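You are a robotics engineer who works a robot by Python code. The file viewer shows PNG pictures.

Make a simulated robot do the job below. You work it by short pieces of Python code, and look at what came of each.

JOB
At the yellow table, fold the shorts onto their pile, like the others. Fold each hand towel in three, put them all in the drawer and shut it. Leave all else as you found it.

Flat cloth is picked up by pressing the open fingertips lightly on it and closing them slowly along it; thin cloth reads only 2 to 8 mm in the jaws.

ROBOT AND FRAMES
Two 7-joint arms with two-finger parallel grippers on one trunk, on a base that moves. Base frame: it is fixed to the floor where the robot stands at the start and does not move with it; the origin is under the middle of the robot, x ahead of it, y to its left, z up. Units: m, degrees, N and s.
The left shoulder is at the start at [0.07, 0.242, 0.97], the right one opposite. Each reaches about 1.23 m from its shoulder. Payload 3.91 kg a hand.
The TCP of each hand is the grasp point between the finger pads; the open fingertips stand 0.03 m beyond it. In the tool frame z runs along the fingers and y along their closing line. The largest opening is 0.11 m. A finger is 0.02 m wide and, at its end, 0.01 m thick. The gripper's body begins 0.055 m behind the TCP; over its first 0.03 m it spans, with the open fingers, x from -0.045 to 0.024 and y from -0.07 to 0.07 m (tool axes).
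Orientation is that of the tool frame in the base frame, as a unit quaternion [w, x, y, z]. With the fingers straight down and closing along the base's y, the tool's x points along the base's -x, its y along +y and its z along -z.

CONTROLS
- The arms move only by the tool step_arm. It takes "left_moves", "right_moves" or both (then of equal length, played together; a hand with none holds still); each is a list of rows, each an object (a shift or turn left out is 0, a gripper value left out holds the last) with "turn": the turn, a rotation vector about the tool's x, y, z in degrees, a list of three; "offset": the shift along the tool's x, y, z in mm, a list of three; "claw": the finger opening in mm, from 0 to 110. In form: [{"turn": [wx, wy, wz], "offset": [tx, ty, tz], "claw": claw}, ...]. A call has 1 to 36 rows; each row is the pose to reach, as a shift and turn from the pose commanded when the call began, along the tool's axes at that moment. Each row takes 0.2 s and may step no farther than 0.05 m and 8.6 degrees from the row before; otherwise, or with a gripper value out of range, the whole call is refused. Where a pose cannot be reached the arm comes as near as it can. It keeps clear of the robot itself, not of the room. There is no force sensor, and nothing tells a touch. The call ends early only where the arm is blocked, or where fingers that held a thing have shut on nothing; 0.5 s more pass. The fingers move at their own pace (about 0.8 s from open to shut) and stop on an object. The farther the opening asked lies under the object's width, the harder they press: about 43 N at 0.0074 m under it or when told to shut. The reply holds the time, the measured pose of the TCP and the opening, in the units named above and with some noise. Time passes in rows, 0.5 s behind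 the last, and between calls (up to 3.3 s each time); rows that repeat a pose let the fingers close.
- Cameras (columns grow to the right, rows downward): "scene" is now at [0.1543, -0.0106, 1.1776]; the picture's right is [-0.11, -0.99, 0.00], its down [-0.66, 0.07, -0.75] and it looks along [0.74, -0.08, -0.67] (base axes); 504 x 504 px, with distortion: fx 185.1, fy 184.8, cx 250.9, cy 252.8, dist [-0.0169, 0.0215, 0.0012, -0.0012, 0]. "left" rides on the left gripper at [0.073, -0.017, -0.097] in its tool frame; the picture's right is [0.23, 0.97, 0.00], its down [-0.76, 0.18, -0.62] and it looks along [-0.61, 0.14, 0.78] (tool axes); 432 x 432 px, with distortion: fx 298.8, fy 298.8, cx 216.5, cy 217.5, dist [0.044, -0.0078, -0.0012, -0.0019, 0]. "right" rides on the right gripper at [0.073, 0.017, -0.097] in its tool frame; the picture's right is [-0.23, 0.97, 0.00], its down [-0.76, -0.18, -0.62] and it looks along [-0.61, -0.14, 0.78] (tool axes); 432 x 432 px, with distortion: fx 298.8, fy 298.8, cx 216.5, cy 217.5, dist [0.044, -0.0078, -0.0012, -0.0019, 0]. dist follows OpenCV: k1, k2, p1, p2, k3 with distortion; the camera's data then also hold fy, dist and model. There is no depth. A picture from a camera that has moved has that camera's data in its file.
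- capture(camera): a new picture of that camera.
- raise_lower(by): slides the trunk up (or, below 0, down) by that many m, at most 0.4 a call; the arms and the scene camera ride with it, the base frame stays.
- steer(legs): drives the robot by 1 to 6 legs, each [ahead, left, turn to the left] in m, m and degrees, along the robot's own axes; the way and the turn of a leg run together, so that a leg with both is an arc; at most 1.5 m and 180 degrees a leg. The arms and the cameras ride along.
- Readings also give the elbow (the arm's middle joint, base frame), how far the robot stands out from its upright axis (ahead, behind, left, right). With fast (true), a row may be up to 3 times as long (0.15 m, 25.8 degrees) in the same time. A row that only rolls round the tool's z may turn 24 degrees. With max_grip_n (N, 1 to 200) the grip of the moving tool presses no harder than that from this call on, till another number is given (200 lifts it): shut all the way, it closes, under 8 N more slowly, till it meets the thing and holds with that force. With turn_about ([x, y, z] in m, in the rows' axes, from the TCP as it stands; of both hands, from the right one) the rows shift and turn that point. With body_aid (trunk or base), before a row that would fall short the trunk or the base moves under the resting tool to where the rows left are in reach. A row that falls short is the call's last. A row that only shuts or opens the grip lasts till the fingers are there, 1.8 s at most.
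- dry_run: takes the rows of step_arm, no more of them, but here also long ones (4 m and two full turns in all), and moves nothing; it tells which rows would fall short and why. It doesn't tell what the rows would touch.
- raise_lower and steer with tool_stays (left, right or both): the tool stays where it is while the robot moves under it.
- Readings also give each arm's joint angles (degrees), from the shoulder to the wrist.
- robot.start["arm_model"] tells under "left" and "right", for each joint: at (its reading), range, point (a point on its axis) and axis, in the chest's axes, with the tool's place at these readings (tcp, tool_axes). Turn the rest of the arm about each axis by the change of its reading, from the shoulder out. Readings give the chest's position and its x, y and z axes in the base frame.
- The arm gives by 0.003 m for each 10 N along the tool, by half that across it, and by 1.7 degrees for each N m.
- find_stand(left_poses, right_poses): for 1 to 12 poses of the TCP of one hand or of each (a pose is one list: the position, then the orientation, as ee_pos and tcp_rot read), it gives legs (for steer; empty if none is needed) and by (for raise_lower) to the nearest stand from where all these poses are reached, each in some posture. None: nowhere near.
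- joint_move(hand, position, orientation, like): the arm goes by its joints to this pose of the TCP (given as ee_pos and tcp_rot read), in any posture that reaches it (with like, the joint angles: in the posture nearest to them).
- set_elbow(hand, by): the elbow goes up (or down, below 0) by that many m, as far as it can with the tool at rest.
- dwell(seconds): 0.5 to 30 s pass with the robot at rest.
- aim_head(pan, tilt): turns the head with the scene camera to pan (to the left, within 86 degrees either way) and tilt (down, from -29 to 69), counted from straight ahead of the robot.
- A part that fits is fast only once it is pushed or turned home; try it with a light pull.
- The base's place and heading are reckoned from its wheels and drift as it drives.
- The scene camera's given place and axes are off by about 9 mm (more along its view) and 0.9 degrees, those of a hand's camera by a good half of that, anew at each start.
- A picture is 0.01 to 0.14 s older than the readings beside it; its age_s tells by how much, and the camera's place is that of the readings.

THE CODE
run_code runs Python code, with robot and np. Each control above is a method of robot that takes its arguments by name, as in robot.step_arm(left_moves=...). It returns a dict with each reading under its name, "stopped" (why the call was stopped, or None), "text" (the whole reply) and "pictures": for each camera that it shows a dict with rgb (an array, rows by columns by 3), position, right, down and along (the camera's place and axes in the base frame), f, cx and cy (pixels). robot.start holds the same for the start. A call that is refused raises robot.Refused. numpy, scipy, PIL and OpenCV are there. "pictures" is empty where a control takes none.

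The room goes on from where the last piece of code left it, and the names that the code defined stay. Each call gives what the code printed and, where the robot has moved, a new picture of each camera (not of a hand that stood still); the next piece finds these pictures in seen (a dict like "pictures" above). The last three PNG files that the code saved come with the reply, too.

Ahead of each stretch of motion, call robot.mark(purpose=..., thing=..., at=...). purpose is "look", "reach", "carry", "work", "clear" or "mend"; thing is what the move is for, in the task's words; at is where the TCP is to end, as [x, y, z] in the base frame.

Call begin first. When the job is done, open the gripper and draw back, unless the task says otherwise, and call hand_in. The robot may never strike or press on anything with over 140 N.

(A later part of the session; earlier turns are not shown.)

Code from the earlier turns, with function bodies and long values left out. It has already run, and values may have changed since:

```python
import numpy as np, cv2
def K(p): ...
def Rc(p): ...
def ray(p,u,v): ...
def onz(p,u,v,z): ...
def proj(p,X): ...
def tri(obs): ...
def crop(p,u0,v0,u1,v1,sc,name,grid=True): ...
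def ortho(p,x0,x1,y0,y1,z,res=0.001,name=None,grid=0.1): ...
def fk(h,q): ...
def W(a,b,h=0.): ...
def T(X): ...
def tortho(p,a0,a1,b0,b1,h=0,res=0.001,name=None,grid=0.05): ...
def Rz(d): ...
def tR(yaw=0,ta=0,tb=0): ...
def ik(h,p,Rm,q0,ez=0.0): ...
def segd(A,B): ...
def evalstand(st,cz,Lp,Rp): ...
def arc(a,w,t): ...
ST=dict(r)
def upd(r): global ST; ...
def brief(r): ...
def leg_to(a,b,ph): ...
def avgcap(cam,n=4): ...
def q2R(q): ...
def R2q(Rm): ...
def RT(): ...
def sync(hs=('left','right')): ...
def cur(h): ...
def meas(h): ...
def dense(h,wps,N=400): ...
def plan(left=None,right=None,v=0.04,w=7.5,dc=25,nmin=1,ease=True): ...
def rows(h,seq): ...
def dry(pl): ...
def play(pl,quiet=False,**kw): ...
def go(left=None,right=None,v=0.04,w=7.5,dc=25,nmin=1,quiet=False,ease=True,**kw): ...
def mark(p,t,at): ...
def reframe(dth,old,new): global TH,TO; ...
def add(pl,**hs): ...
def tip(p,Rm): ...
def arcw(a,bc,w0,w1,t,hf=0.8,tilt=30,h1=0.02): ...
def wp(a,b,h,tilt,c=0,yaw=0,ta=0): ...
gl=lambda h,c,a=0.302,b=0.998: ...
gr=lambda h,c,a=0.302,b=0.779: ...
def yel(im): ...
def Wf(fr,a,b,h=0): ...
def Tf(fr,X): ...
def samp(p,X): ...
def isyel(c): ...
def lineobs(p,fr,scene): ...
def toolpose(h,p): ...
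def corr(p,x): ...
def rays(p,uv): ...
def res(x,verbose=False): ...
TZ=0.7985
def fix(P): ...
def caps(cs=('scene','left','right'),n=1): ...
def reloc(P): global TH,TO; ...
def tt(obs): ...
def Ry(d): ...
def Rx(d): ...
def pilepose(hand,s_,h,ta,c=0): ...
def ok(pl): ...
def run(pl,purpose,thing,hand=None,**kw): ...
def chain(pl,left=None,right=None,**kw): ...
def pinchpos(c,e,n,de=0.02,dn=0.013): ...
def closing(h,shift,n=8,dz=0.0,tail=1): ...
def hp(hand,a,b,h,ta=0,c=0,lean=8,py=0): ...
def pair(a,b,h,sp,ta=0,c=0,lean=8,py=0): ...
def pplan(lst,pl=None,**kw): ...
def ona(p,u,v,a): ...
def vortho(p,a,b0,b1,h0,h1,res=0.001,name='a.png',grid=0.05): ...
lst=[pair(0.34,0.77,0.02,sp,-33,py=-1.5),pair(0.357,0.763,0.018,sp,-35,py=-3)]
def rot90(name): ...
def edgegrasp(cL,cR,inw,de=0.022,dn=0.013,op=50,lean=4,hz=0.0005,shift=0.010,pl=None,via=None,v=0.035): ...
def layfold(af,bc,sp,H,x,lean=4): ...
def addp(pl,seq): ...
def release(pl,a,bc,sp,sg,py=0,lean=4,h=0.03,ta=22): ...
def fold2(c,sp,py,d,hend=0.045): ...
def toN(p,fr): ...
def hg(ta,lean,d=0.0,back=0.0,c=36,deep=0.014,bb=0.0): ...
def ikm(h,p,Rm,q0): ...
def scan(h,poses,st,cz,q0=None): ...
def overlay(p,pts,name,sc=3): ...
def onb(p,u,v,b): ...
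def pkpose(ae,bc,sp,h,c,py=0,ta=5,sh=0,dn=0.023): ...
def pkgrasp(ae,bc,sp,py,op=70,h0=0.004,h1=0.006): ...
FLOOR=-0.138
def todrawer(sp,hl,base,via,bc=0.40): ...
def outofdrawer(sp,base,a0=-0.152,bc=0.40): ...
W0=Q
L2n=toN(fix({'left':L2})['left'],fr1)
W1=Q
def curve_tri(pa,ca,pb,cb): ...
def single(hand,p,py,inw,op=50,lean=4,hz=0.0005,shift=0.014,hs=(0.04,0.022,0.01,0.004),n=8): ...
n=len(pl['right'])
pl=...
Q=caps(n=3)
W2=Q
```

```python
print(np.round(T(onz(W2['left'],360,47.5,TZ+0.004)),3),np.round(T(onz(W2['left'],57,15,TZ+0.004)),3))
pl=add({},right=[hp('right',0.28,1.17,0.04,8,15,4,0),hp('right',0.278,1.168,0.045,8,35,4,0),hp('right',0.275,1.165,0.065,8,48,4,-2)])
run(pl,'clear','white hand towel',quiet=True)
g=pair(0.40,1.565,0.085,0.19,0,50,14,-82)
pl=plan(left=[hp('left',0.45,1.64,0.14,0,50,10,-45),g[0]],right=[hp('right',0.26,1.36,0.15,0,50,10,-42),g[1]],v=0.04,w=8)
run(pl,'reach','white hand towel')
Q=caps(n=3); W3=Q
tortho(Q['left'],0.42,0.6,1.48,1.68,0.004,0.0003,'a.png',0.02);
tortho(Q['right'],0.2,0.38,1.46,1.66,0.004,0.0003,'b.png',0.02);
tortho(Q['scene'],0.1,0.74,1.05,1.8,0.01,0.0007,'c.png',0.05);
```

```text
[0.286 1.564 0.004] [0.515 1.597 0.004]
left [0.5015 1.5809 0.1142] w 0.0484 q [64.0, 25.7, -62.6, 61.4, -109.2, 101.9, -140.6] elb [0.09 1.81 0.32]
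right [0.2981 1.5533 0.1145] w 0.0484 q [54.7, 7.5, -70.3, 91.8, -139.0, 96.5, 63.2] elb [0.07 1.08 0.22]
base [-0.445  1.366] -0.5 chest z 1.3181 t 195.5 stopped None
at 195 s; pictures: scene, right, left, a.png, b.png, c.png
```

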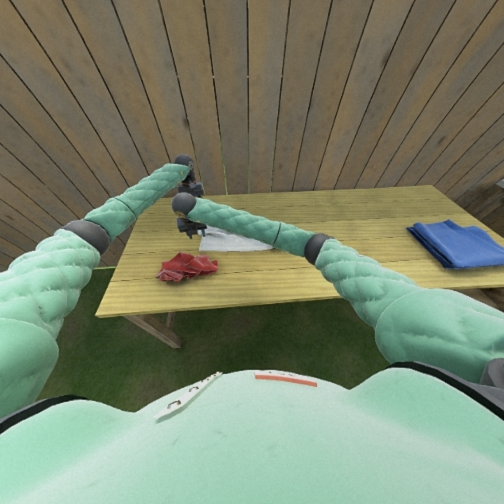

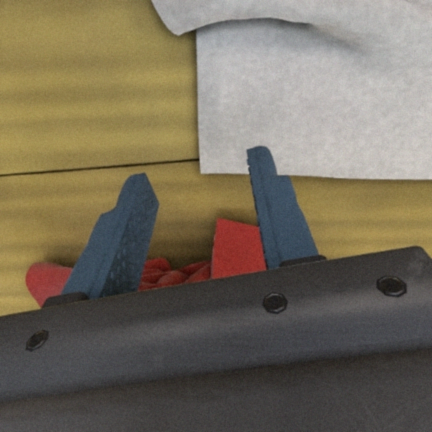

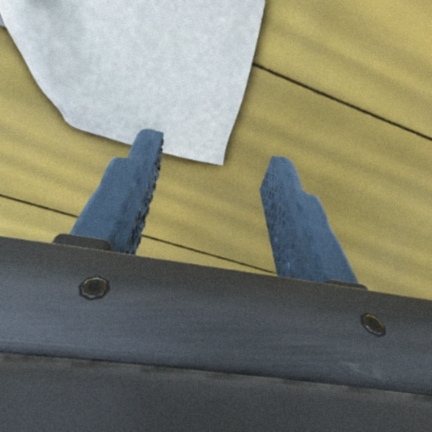

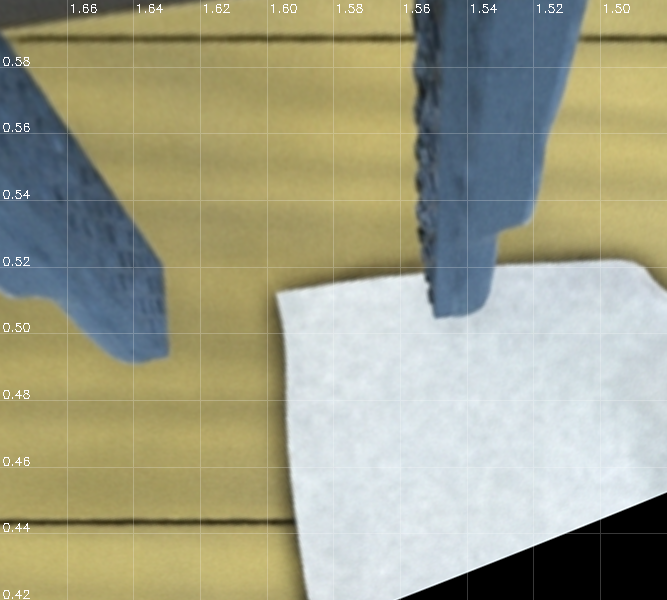

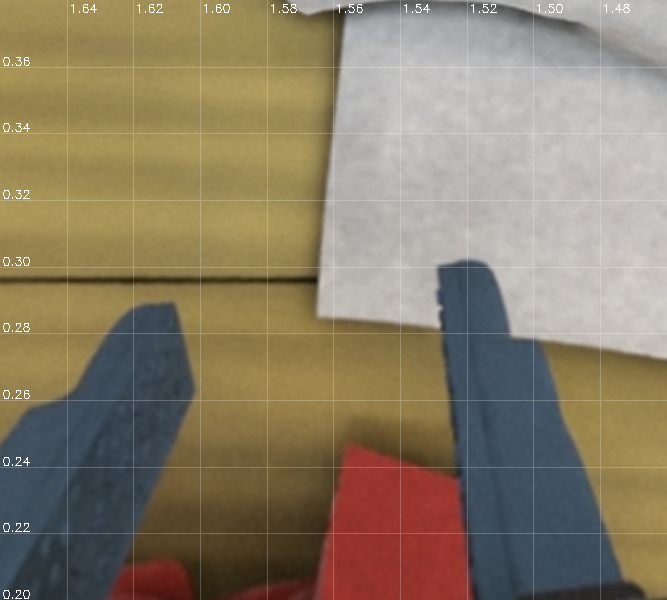

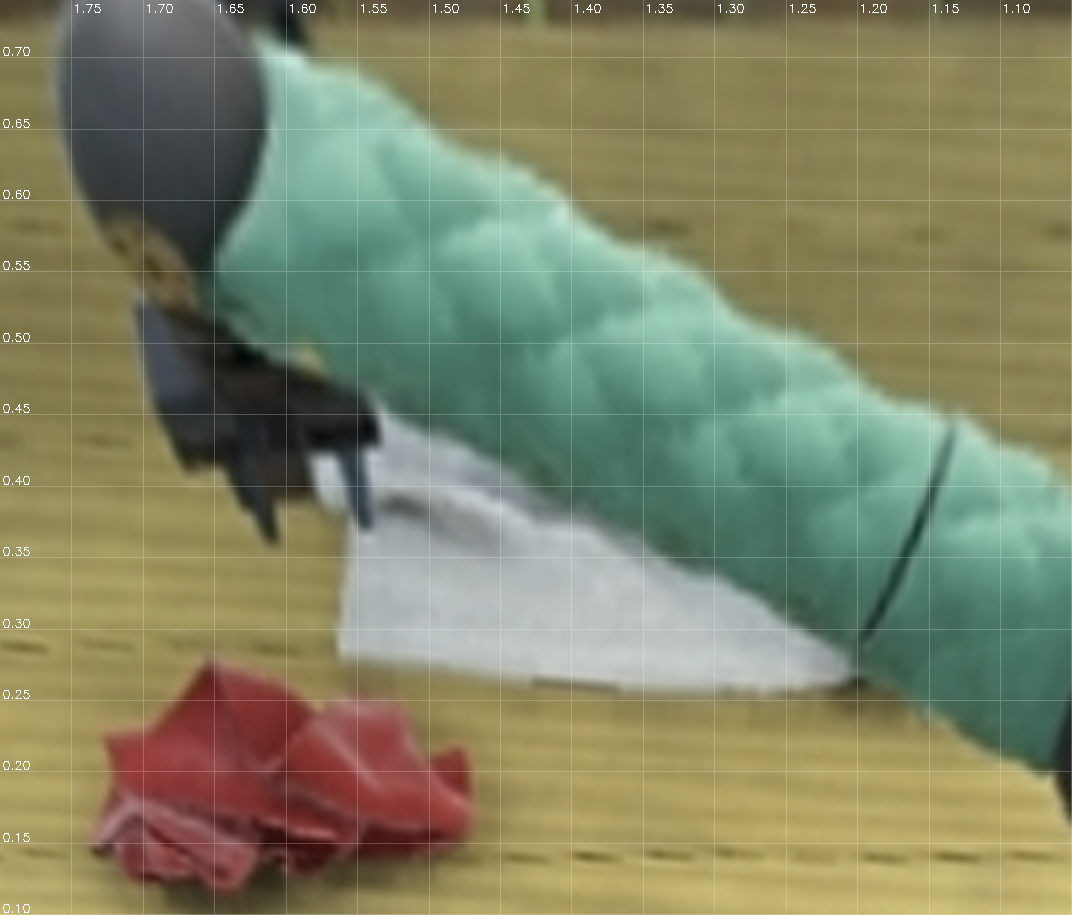

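```python
hs=(0.06,0.036,0.018,0.008)
pl={'left':single('left',(0.487,1.582),-84,+1,lean=14,hz=0.002,hs=hs),'right':single('right',(0.310,1.550),-91,+1,lean=14,hz=0.002,hs=hs)}
run(pl,'reach','white hand towel')
assert min(ST['left_gripper_width'],ST['right_gripper_width'])>0.002
lst=[pair(0.40,1.54,0.10,0.195,0,0,13,-78),pair(0.42,1.43,0.33,0.215,4,0,10,-45),pair(0.44,1.26,0.57,0.225,15,0,8,0)]
pl=pplan(lst,v=0.04)
run(pl,'carry','white hand towel')
Q=caps(); vortho(Q['scene'],0.445,1.04,1.49,0,0.66,0.0007)
```

```text
Traceback (most recent call last):
  File "code70", line 4, in <module>
    run(pl,'reach','white hand towel')
    ~~~^^^^^^^^^^^^^^^^^^^^^^^^^^^^^^^
  File "code30", line 11, in run
    return play(pl,**kw)
  File "code11", line 48, in play
    r=upd(robot.step_arm(**{h+'_moves':rows(h,s[i:j]) for h,s in pl.items()},**kw))
          ~~~~~~~~~~~~~~^^^^^^^^^^^^^^^^^^^^^^^^^^^^^^^^^^^^^^^^^^^^^^^^^^^^^^^^^^
Refused: row 1 steps farther than a row can; nothing moved
at 195 s; pictures: scene
```

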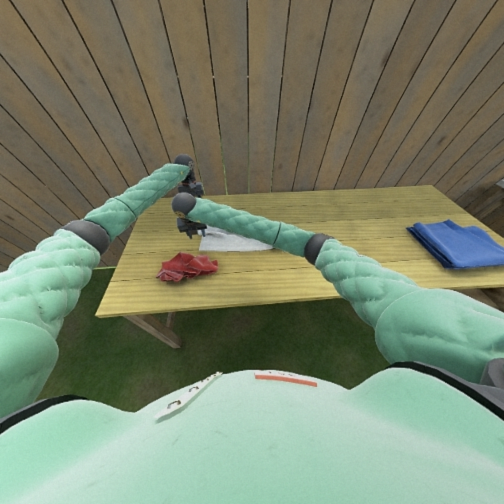

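```python
pl={'left':single('left',(0.487,1.582),-84,+1,lean=14,hz=0.002,hs=hs),'right':single('right',(0.310,1.550),-89.5,+1,lean=14,hz=0.002,hs=hs)}
run(pl,'reach','white hand towel')
assert min(ST['left_gripper_width'],ST['right_gripper_width'])>0.002
lst=[pair(0.40,1.54,0.10,0.195,0,0,13,-78),pair(0.42,1.43,0.33,0.215,4,0,10,-45),pair(0.44,1.26,0.57,0.225,15,0,8,0)]
pl=pplan(lst,v=0.04)
run(pl,'carry','white hand towel')
Q=caps(); vortho(Q['scene'],0.445,1.04,1.49,0,0.66,0.0007)
```

```text
left [0.4973 1.5722 0.0354] w 0.0059 q [60.8, 22.9, -64.1, 55.8, -111.7, 96.7, -145.4] elb [0.08 1.78 0.29]
right [0.3022 1.5406 0.0357] w 0.0043 q [50.9, 7.8, -72.1, 87.0, -143.2, 91.8, 68.2] elb [0.05 1.08 0.19]
base [-0.445  1.366] -0.5 chest z 1.3188 t 198.6 stopped None
left [0.4299 1.3793 0.5997] w 0.0056 q [94.3, 24.4, -66.2, 86.3, -97.9, 101.1, -30.6] elb [0.13 1.79 0.57]
right [0.4307 1.1451 0.6004] w 0.004 q [92.8, 39.2, -64.0, 89.6, -94.9, 102.0, -42.5] elb [0.06 0.8  0.56]
base [-0.445  1.366] -0.5 chest z 1.318 t 203.9 stopped None
at 207 s; pictures: scene, right, left, a.png
```

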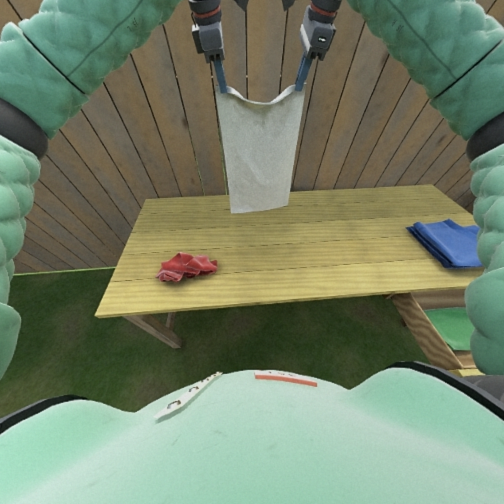

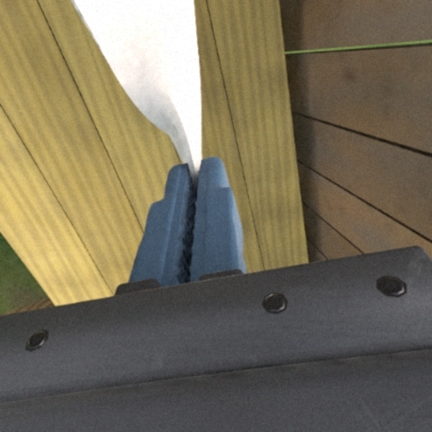

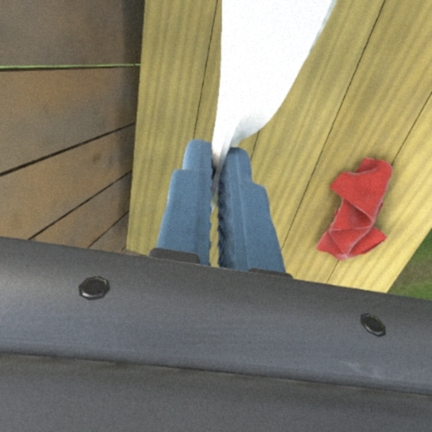

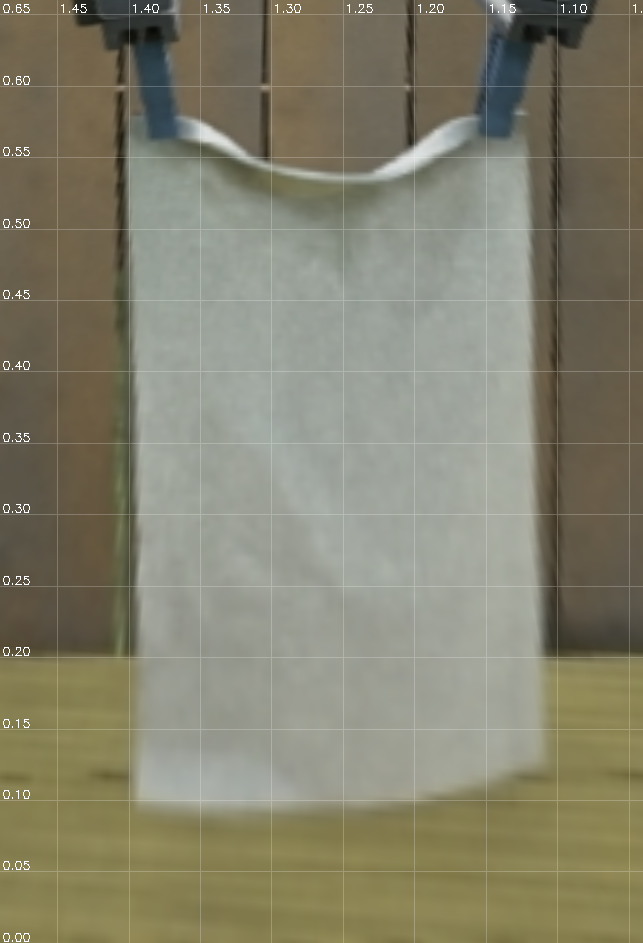

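```python
sp=0.246;bc=1.17
pl=layfold(0.50,bc,sp,0.48,0.342,lean=6)
run(pl,'work','white hand towel')
Q=caps()
tortho(Q['scene'],0.05,0.62,0.89,1.45,0.004,0.0006,'a.png',0.05);
```

```text
left [0.286  1.2981 0.0576] w 0.0037 q [62.7, 19.7, -80.9, 84.2, -93.9, 90.6, -25.8] elb [0.09 1.75 0.29]
right [0.2858 1.0458 0.0574] w 0.004 q [61.1, 49.3, -78.5, 91.3, -90.7, 92.4, -48.9] elb [-0.05  0.73  0.34]
base [-0.445  1.366] -0.5 chest z 1.318 t 213.9 stopped None
at 214 s; pictures: scene, right, left, a.png
```

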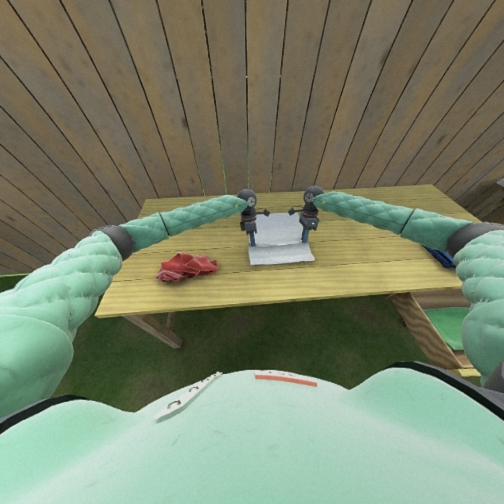

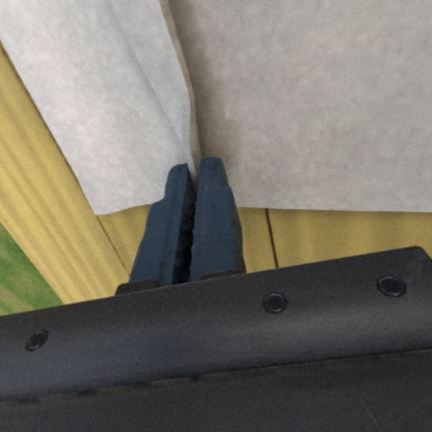

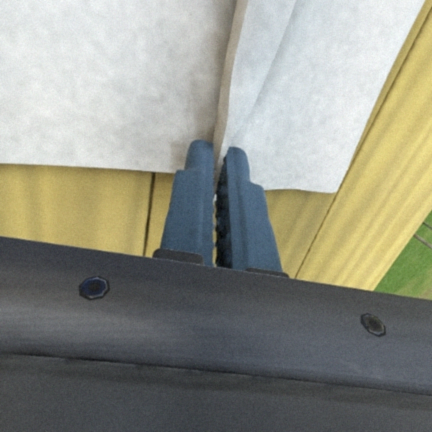

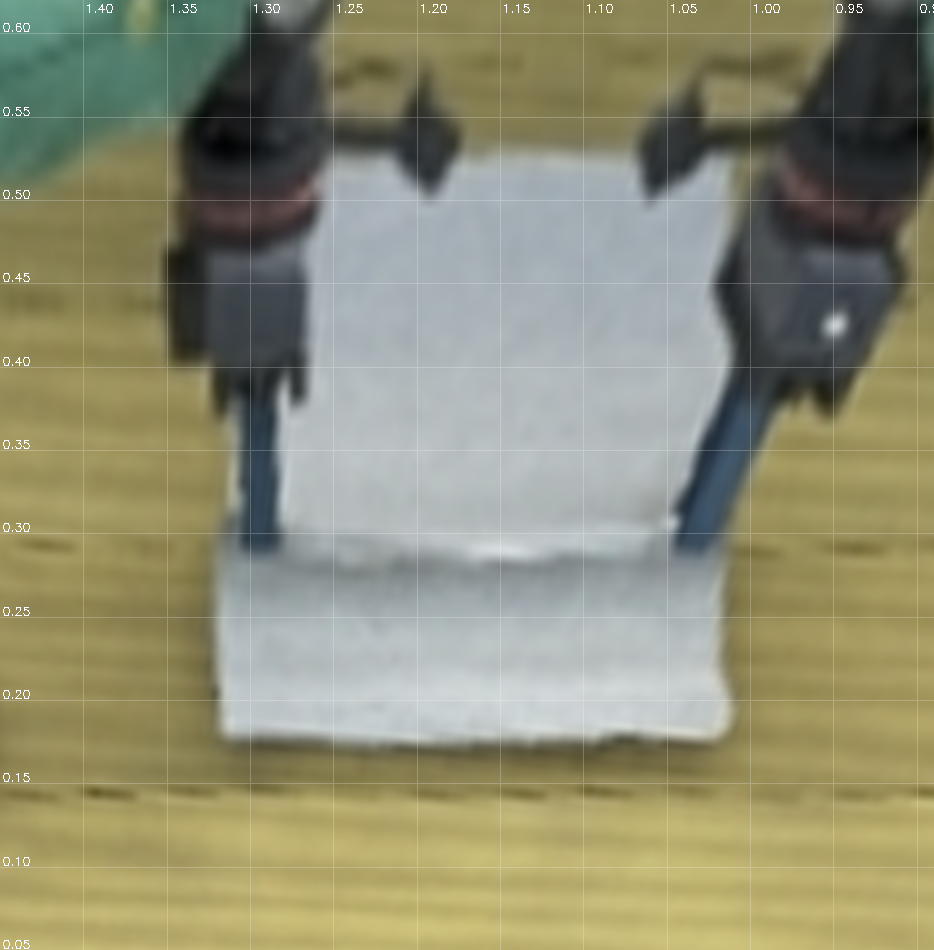

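```python
pl=addp({},[pair(a,1.169,0.03,sp,-22,0,6) for a in(0.286,0.299,0.309)])
release(pl,0.316,1.168,sp,+1,lean=6)
run(pl,'work','white hand towel',quiet=True)
pl=pplan([pair(0.425,1.165,0.10,sp,-10,50,4),pair(0.50,1.16,0.075,0.25,0,50,4)],v=0.04)
run(pl,'reach','white hand towel')
Q=caps()
tortho(Q['scene'],0.05,0.62,0.89,1.45,0.004,0.0006,'a.png',0.05);
tortho(Q['left'],0.26,0.6,1.2,1.42,0.004,0.0004,'b.png',0.02);
tortho(Q['right'],0.26,0.6,0.92,1.14,0.004,0.0004,'c.png',0.02);
```

```text
left [0.5    1.2894 0.1056] w 0.0487 q [72.4, 10.4, -82.6, 60.5, -104.9, 81.5, -40.1] elb [0.14 1.66 0.36]
right [0.5    1.0351 0.1056] w 0.0499 q [68.8, 38.4, -76.4, 69.8, -102.6, 82.2, -60.5] elb [0.04 0.81 0.37]
base [-0.445  1.366] -0.5 chest z 1.3179 t 218.7 stopped None
at 219 s; pictures: scene, right, left, a.png, b.png, c.png
```

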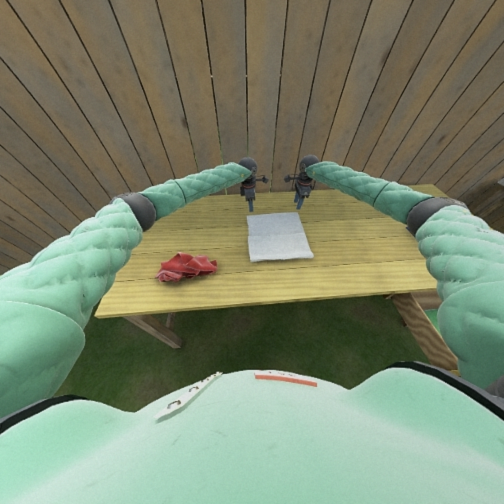

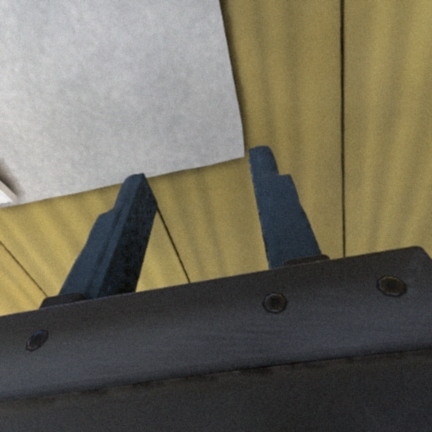

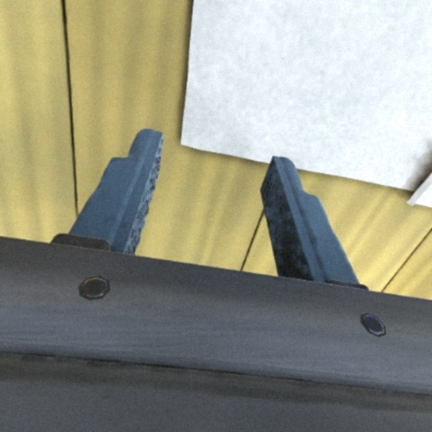

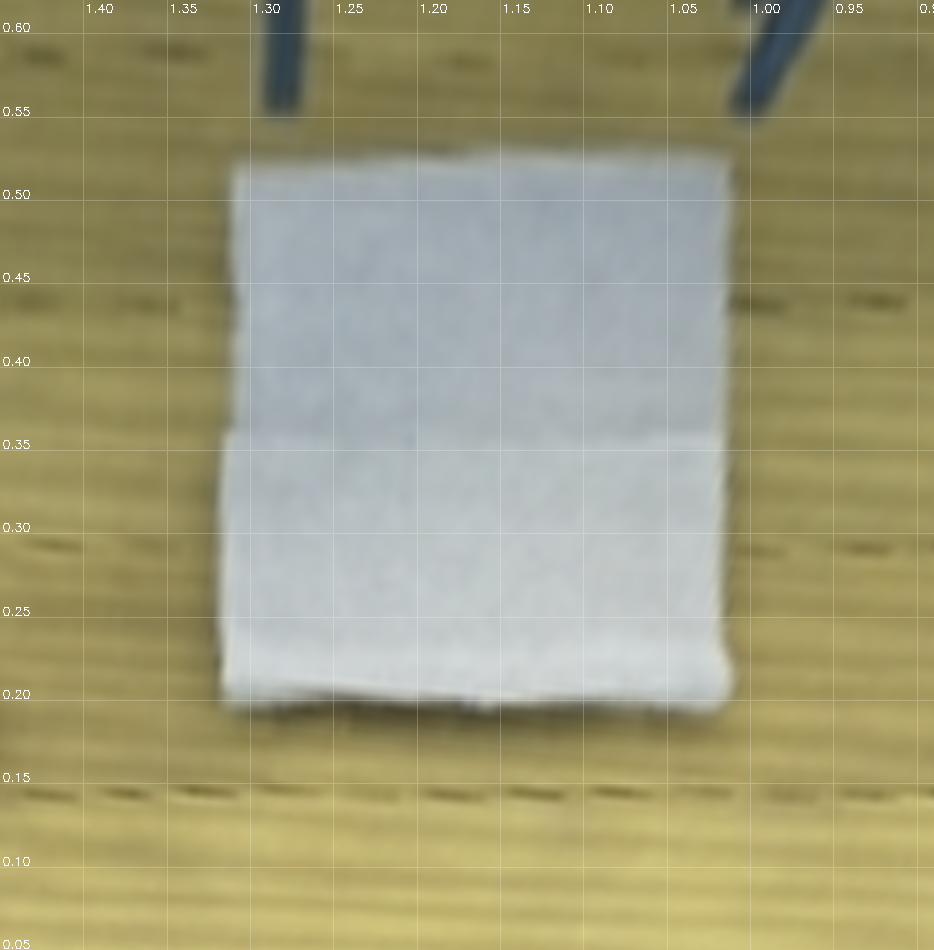

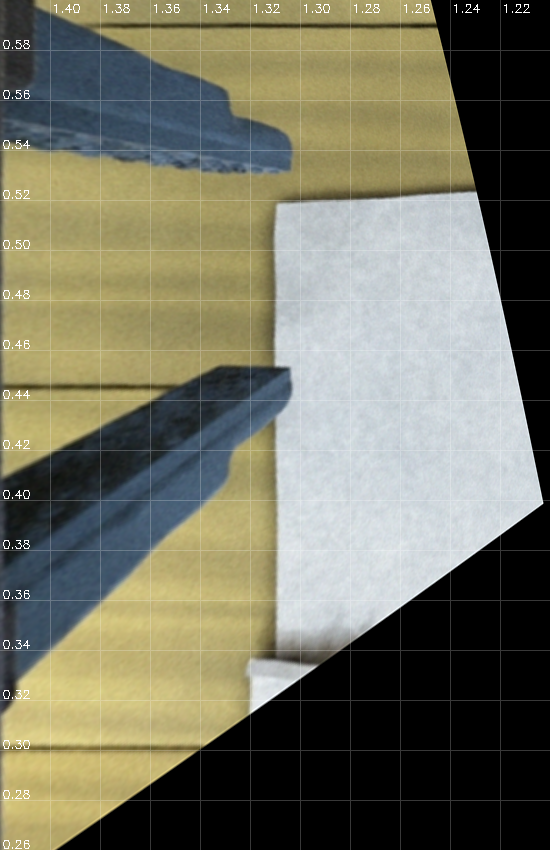

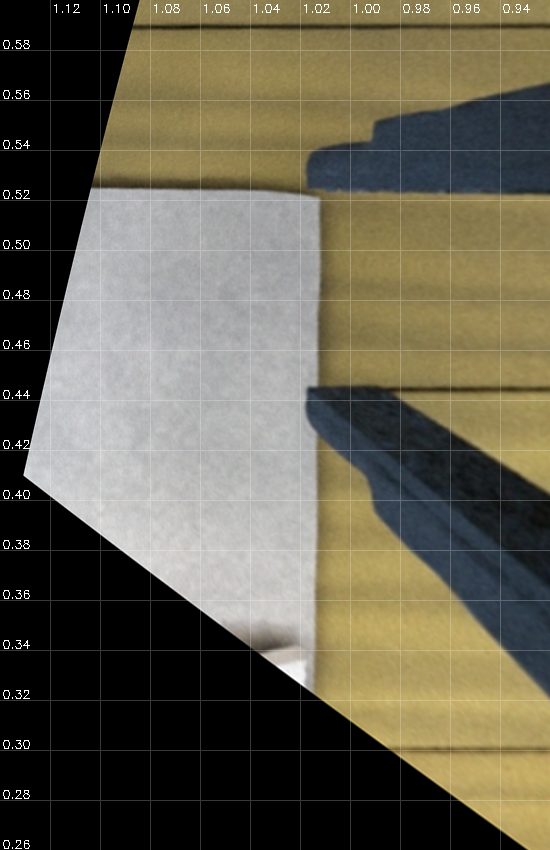

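```python
pl,c,sp,py=edgegrasp((0.520,1.310),(0.523,1.012),-1,shift=0.017); print(c,sp,py)
run(pl,'reach','white hand towel')
assert min(ST['left_gripper_width'],ST['right_gripper_width'])>0.002
pl,ce=fold2(c,sp,-0.5,0.140); print(ce)
run(pl,'work','white hand towel')
Q=caps()
tortho(Q['scene'],0.05,0.5,0.92,1.40,0.012,0.0005,'a.png',0.02);
```

```text
[0.49150152 1.160698  ] 0.2540151002885593 0.5767836649302114
left [0.4923 1.292  0.0351] w 0.0059 q [68.9, 9.2, -84.4, 57.0, -106.6, 77.1, -41.1] elb [0.13 1.65 0.33]
right [0.494  1.0339 0.0354] w 0.0068 q [65.2, 36.9, -77.5, 66.3, -104.0, 77.2, -63.2] elb [0.03 0.82 0.34]
base [-0.445  1.366] -0.5 chest z 1.318 t 221.9 stopped None
[0.23351134 1.16294945]
left [0.2235 1.2943 0.0734] w 0.0056 q [64.9, 25.7, -92.2, 110.7, -138.4, 81.0, -1.7] elb [0.08 1.8  0.31]
right [0.2202 1.0358 0.0736] w 0.0056 q [53.5, 64.7, -78.7, 119.4, -132.3, 63.6, -29.2] elb [-0.17  0.65  0.37]
base [-0.445  1.366] -0.5 chest z 1.3188 t 225.2 stopped None
at 225 s; pictures: scene, right, left, a.png
```

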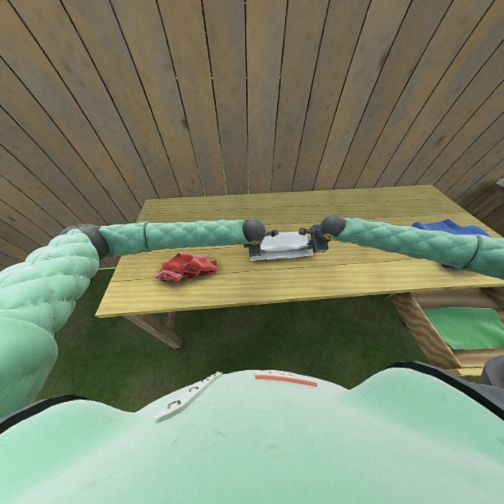

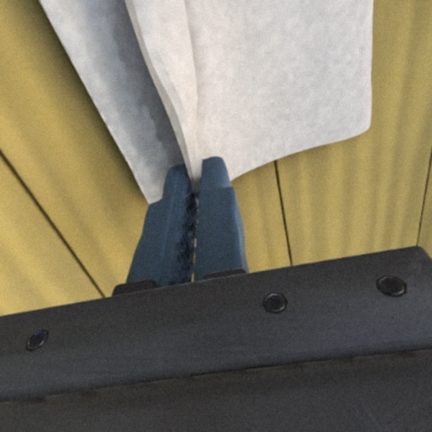

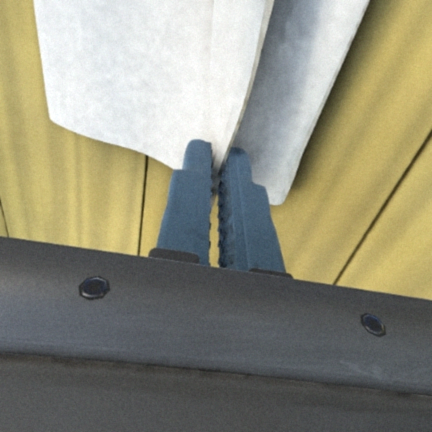

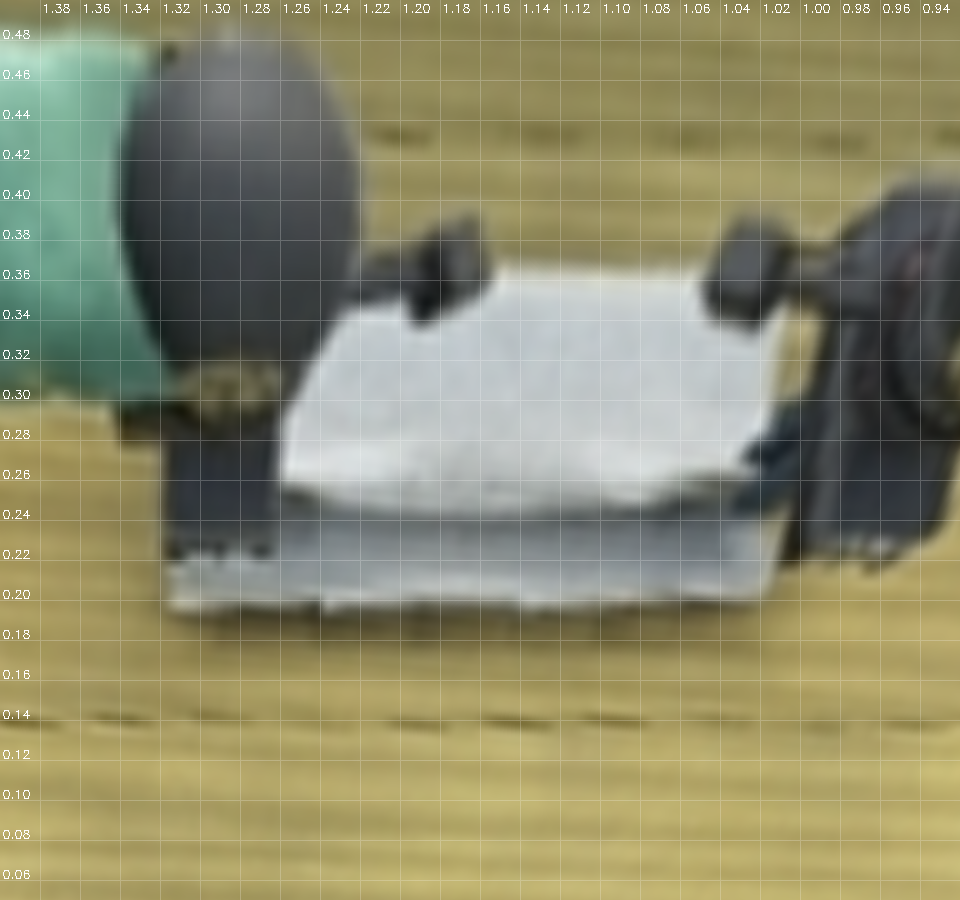

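```python
pl=release({},ce[0]-0.006,ce[1]+0.002,sp,-1,h=0.045,py=-0.5)
pplan([pair(0.195,1.165,0.095,0.245,12,62,5),pkpose(0.197,1.165,0.235,0.07,70)],pl,v=0.03)
run(pl,'work','white hand towel')
Q=caps()
tortho(Q['scene'],0.05,0.5,0.92,1.40,0.012,0.0005,'a.png',0.02);
tortho(Q['left'],0.14,0.38,1.2,1.40,0.02,0.0003,'b.png',0.02);
tortho(Q['right'],0.14,0.38,0.94,1.14,0.02,0.0003,'c.png',0.02);
```

```text
left [0.2176 1.2877 0.1004] w 0.0688 q [65.2, 25.2, -86.4, 107.5, -118.4, 83.1, -7.9] elb [0.09 1.8  0.31]
right [0.2167 1.0465 0.1004] w 0.0688 q [59.0, 62.3, -78.4, 115.6, -110.7, 73.8, -37.2] elb [-0.14  0.66  0.38]
base [-0.445  1.366] -0.5 chest z 1.3182 t 227.6 stopped None
at 228 s; pictures: scene, right, left, a.png, b.png, c.png
```

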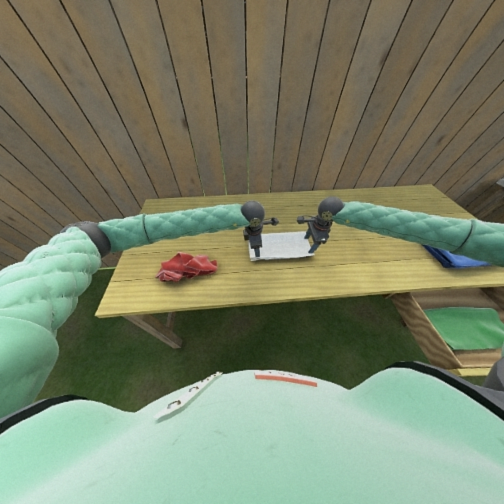

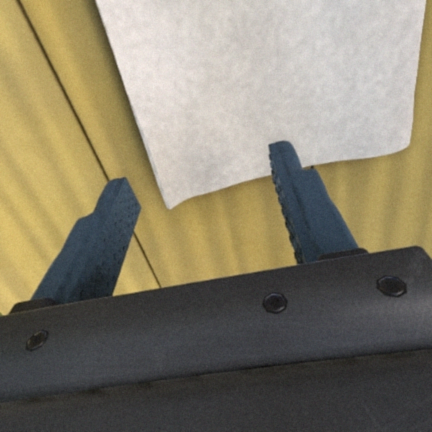

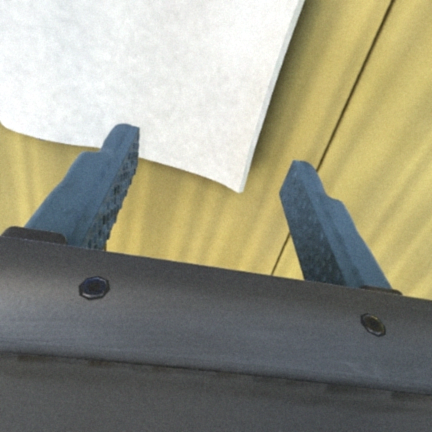

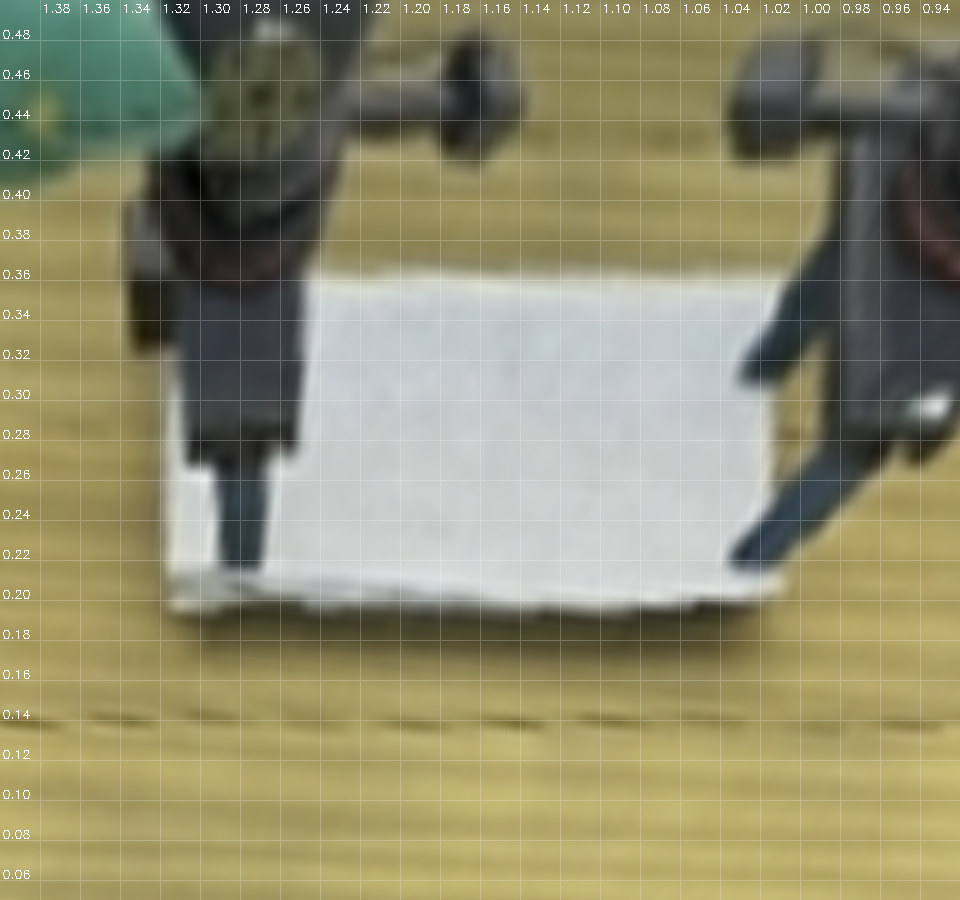

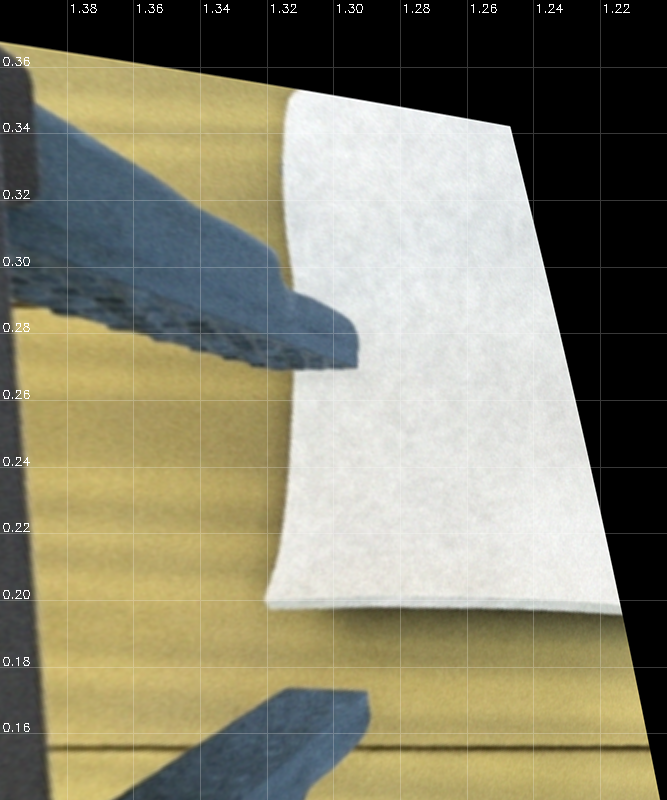

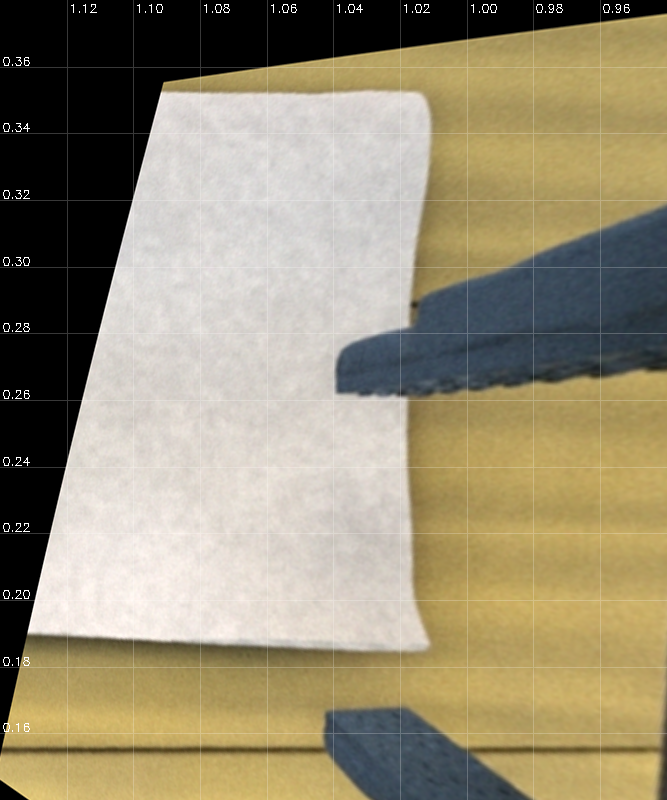

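```python
sp=0.235
run(pkgrasp(0.191,1.166,sp,-2),'reach','white hand towel')
assert min(ST['left_gripper_width'],ST['right_gripper_width'])>0.006
pl=pplan([pair(0.232,1.166,0.07,sp,3,0,6,-2),pair(0.21,1.19,0.21,sp,0,0,6,6)],v=0.03)
run(pl,'carry','white hand towel')
Q=caps(); vortho(Q['scene'],0.21,0.97,1.41,-0.03,0.3,0.0005)
```

```text
left [0.2267 1.287  0.0397] w 0.0087 q [62.3, 24.3, -88.5, 102.4, -120.9, 78.5, -12.7] elb [0.08 1.79 0.29]
right [0.2182 1.0464 0.0429] w 0.0068 q [55.1, 60.4, -79.3, 111.9, -114.4, 69.7, -36.0] elb [-0.13  0.67  0.35]
base [-0.445  1.366] -0.5 chest z 1.3184 t 230.9 stopped None
left [0.1975 1.3121 0.24  ] w 0.0084 q [71.3, 27.9, -78.8, 114.6, -104.9, 92.3, 0.1] elb [0.1  1.82 0.37]
right [0.2225 1.0722 0.2412] w 0.0062 q [68.7, 60.6, -73.9, 118.1, -97.1, 87.8, -40.7] elb [-0.1   0.67  0.42]
base [-0.445  1.366] -0.5 chest z 1.3185 t 234.1 stopped None
at 236 s; pictures: scene, right, left, a.png
```

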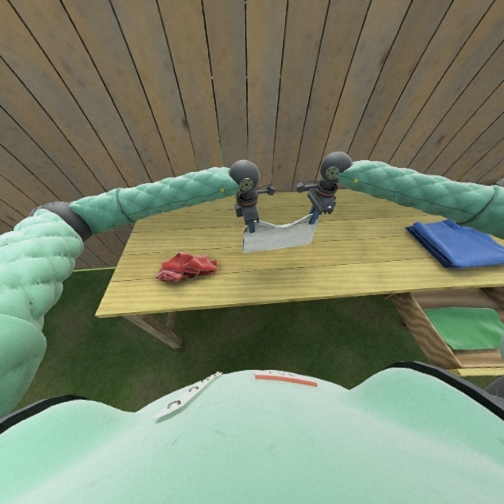

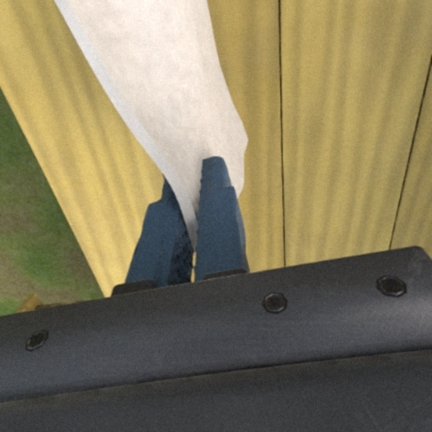

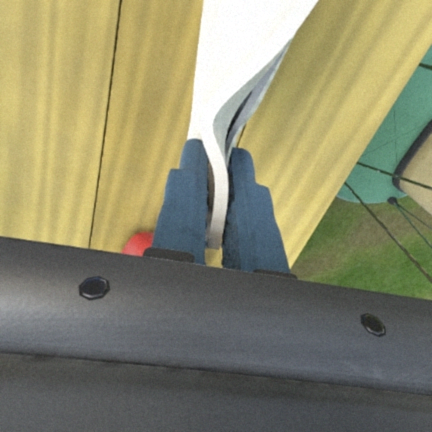

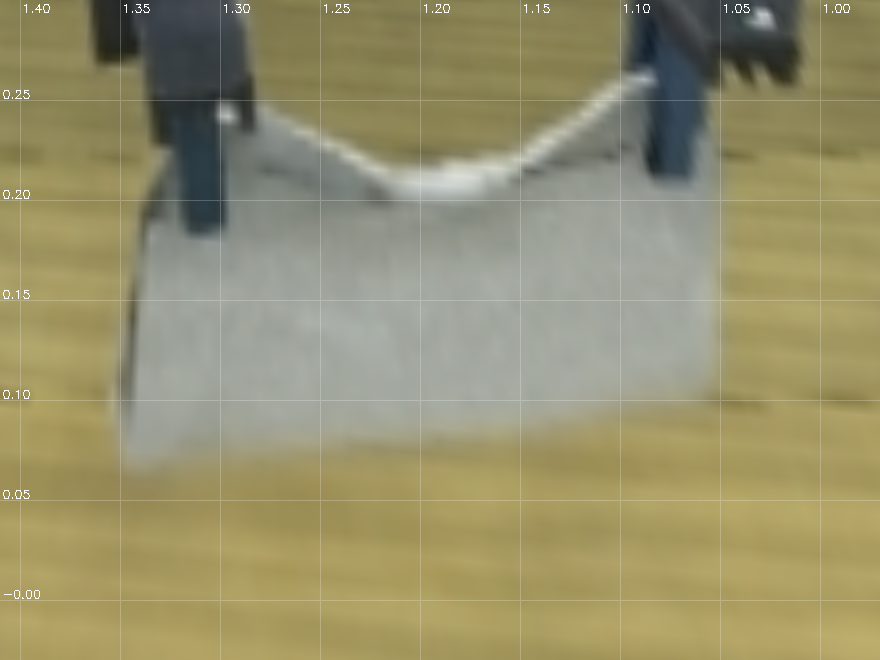

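```python
lg=leg_to(-0.50,1.0,-32); print(lg)
mark('carry','white hand towel',[0.01,0.61,0.24])
r=upd(robot.steer(legs=[lg])); sync()
Q=caps(); reloc(Q); brief(ST)
tortho(Q['scene'],-0.32,0.1,0.1,0.7,FLOOR+0.015,0.0006,'a.png',0.05);
print(np.round(ona(Q['scene'],289.5,322,-0.294),3))
overlay(Q['scene'],[(-0.333,b,-0.097) for b in(0.331,0.471)]+[(-0.294,0.656,-0.163),(0,0.03,0),(0,0.7,0)],'b.png')
```

```text
[0.050195528180608795, -0.37191831846841644, -31.516444013848073]
reloc 29 9 dth 0.45 dO [0.008 0.006]
left [0.0124 0.6066 0.2397] w 0.0081 q [71.3, 27.8, -78.8, 114.5, -104.9, 92.4, 0.3] elb [0.2  1.09 0.37]
right [-0.0945  0.3898  0.2404] w 0.0062 q [68.6, 60.7, -73.9, 118.1, -97.0, 87.7, -40.9] elb [-0.58  0.22  0.42]
base [-0.505  0.997] -32.5 chest z 1.3185 t 239.3 stopped None
[-0.294  0.65  -0.025]
at 240 s; pictures: scene, right, left, a.png, b.png
```

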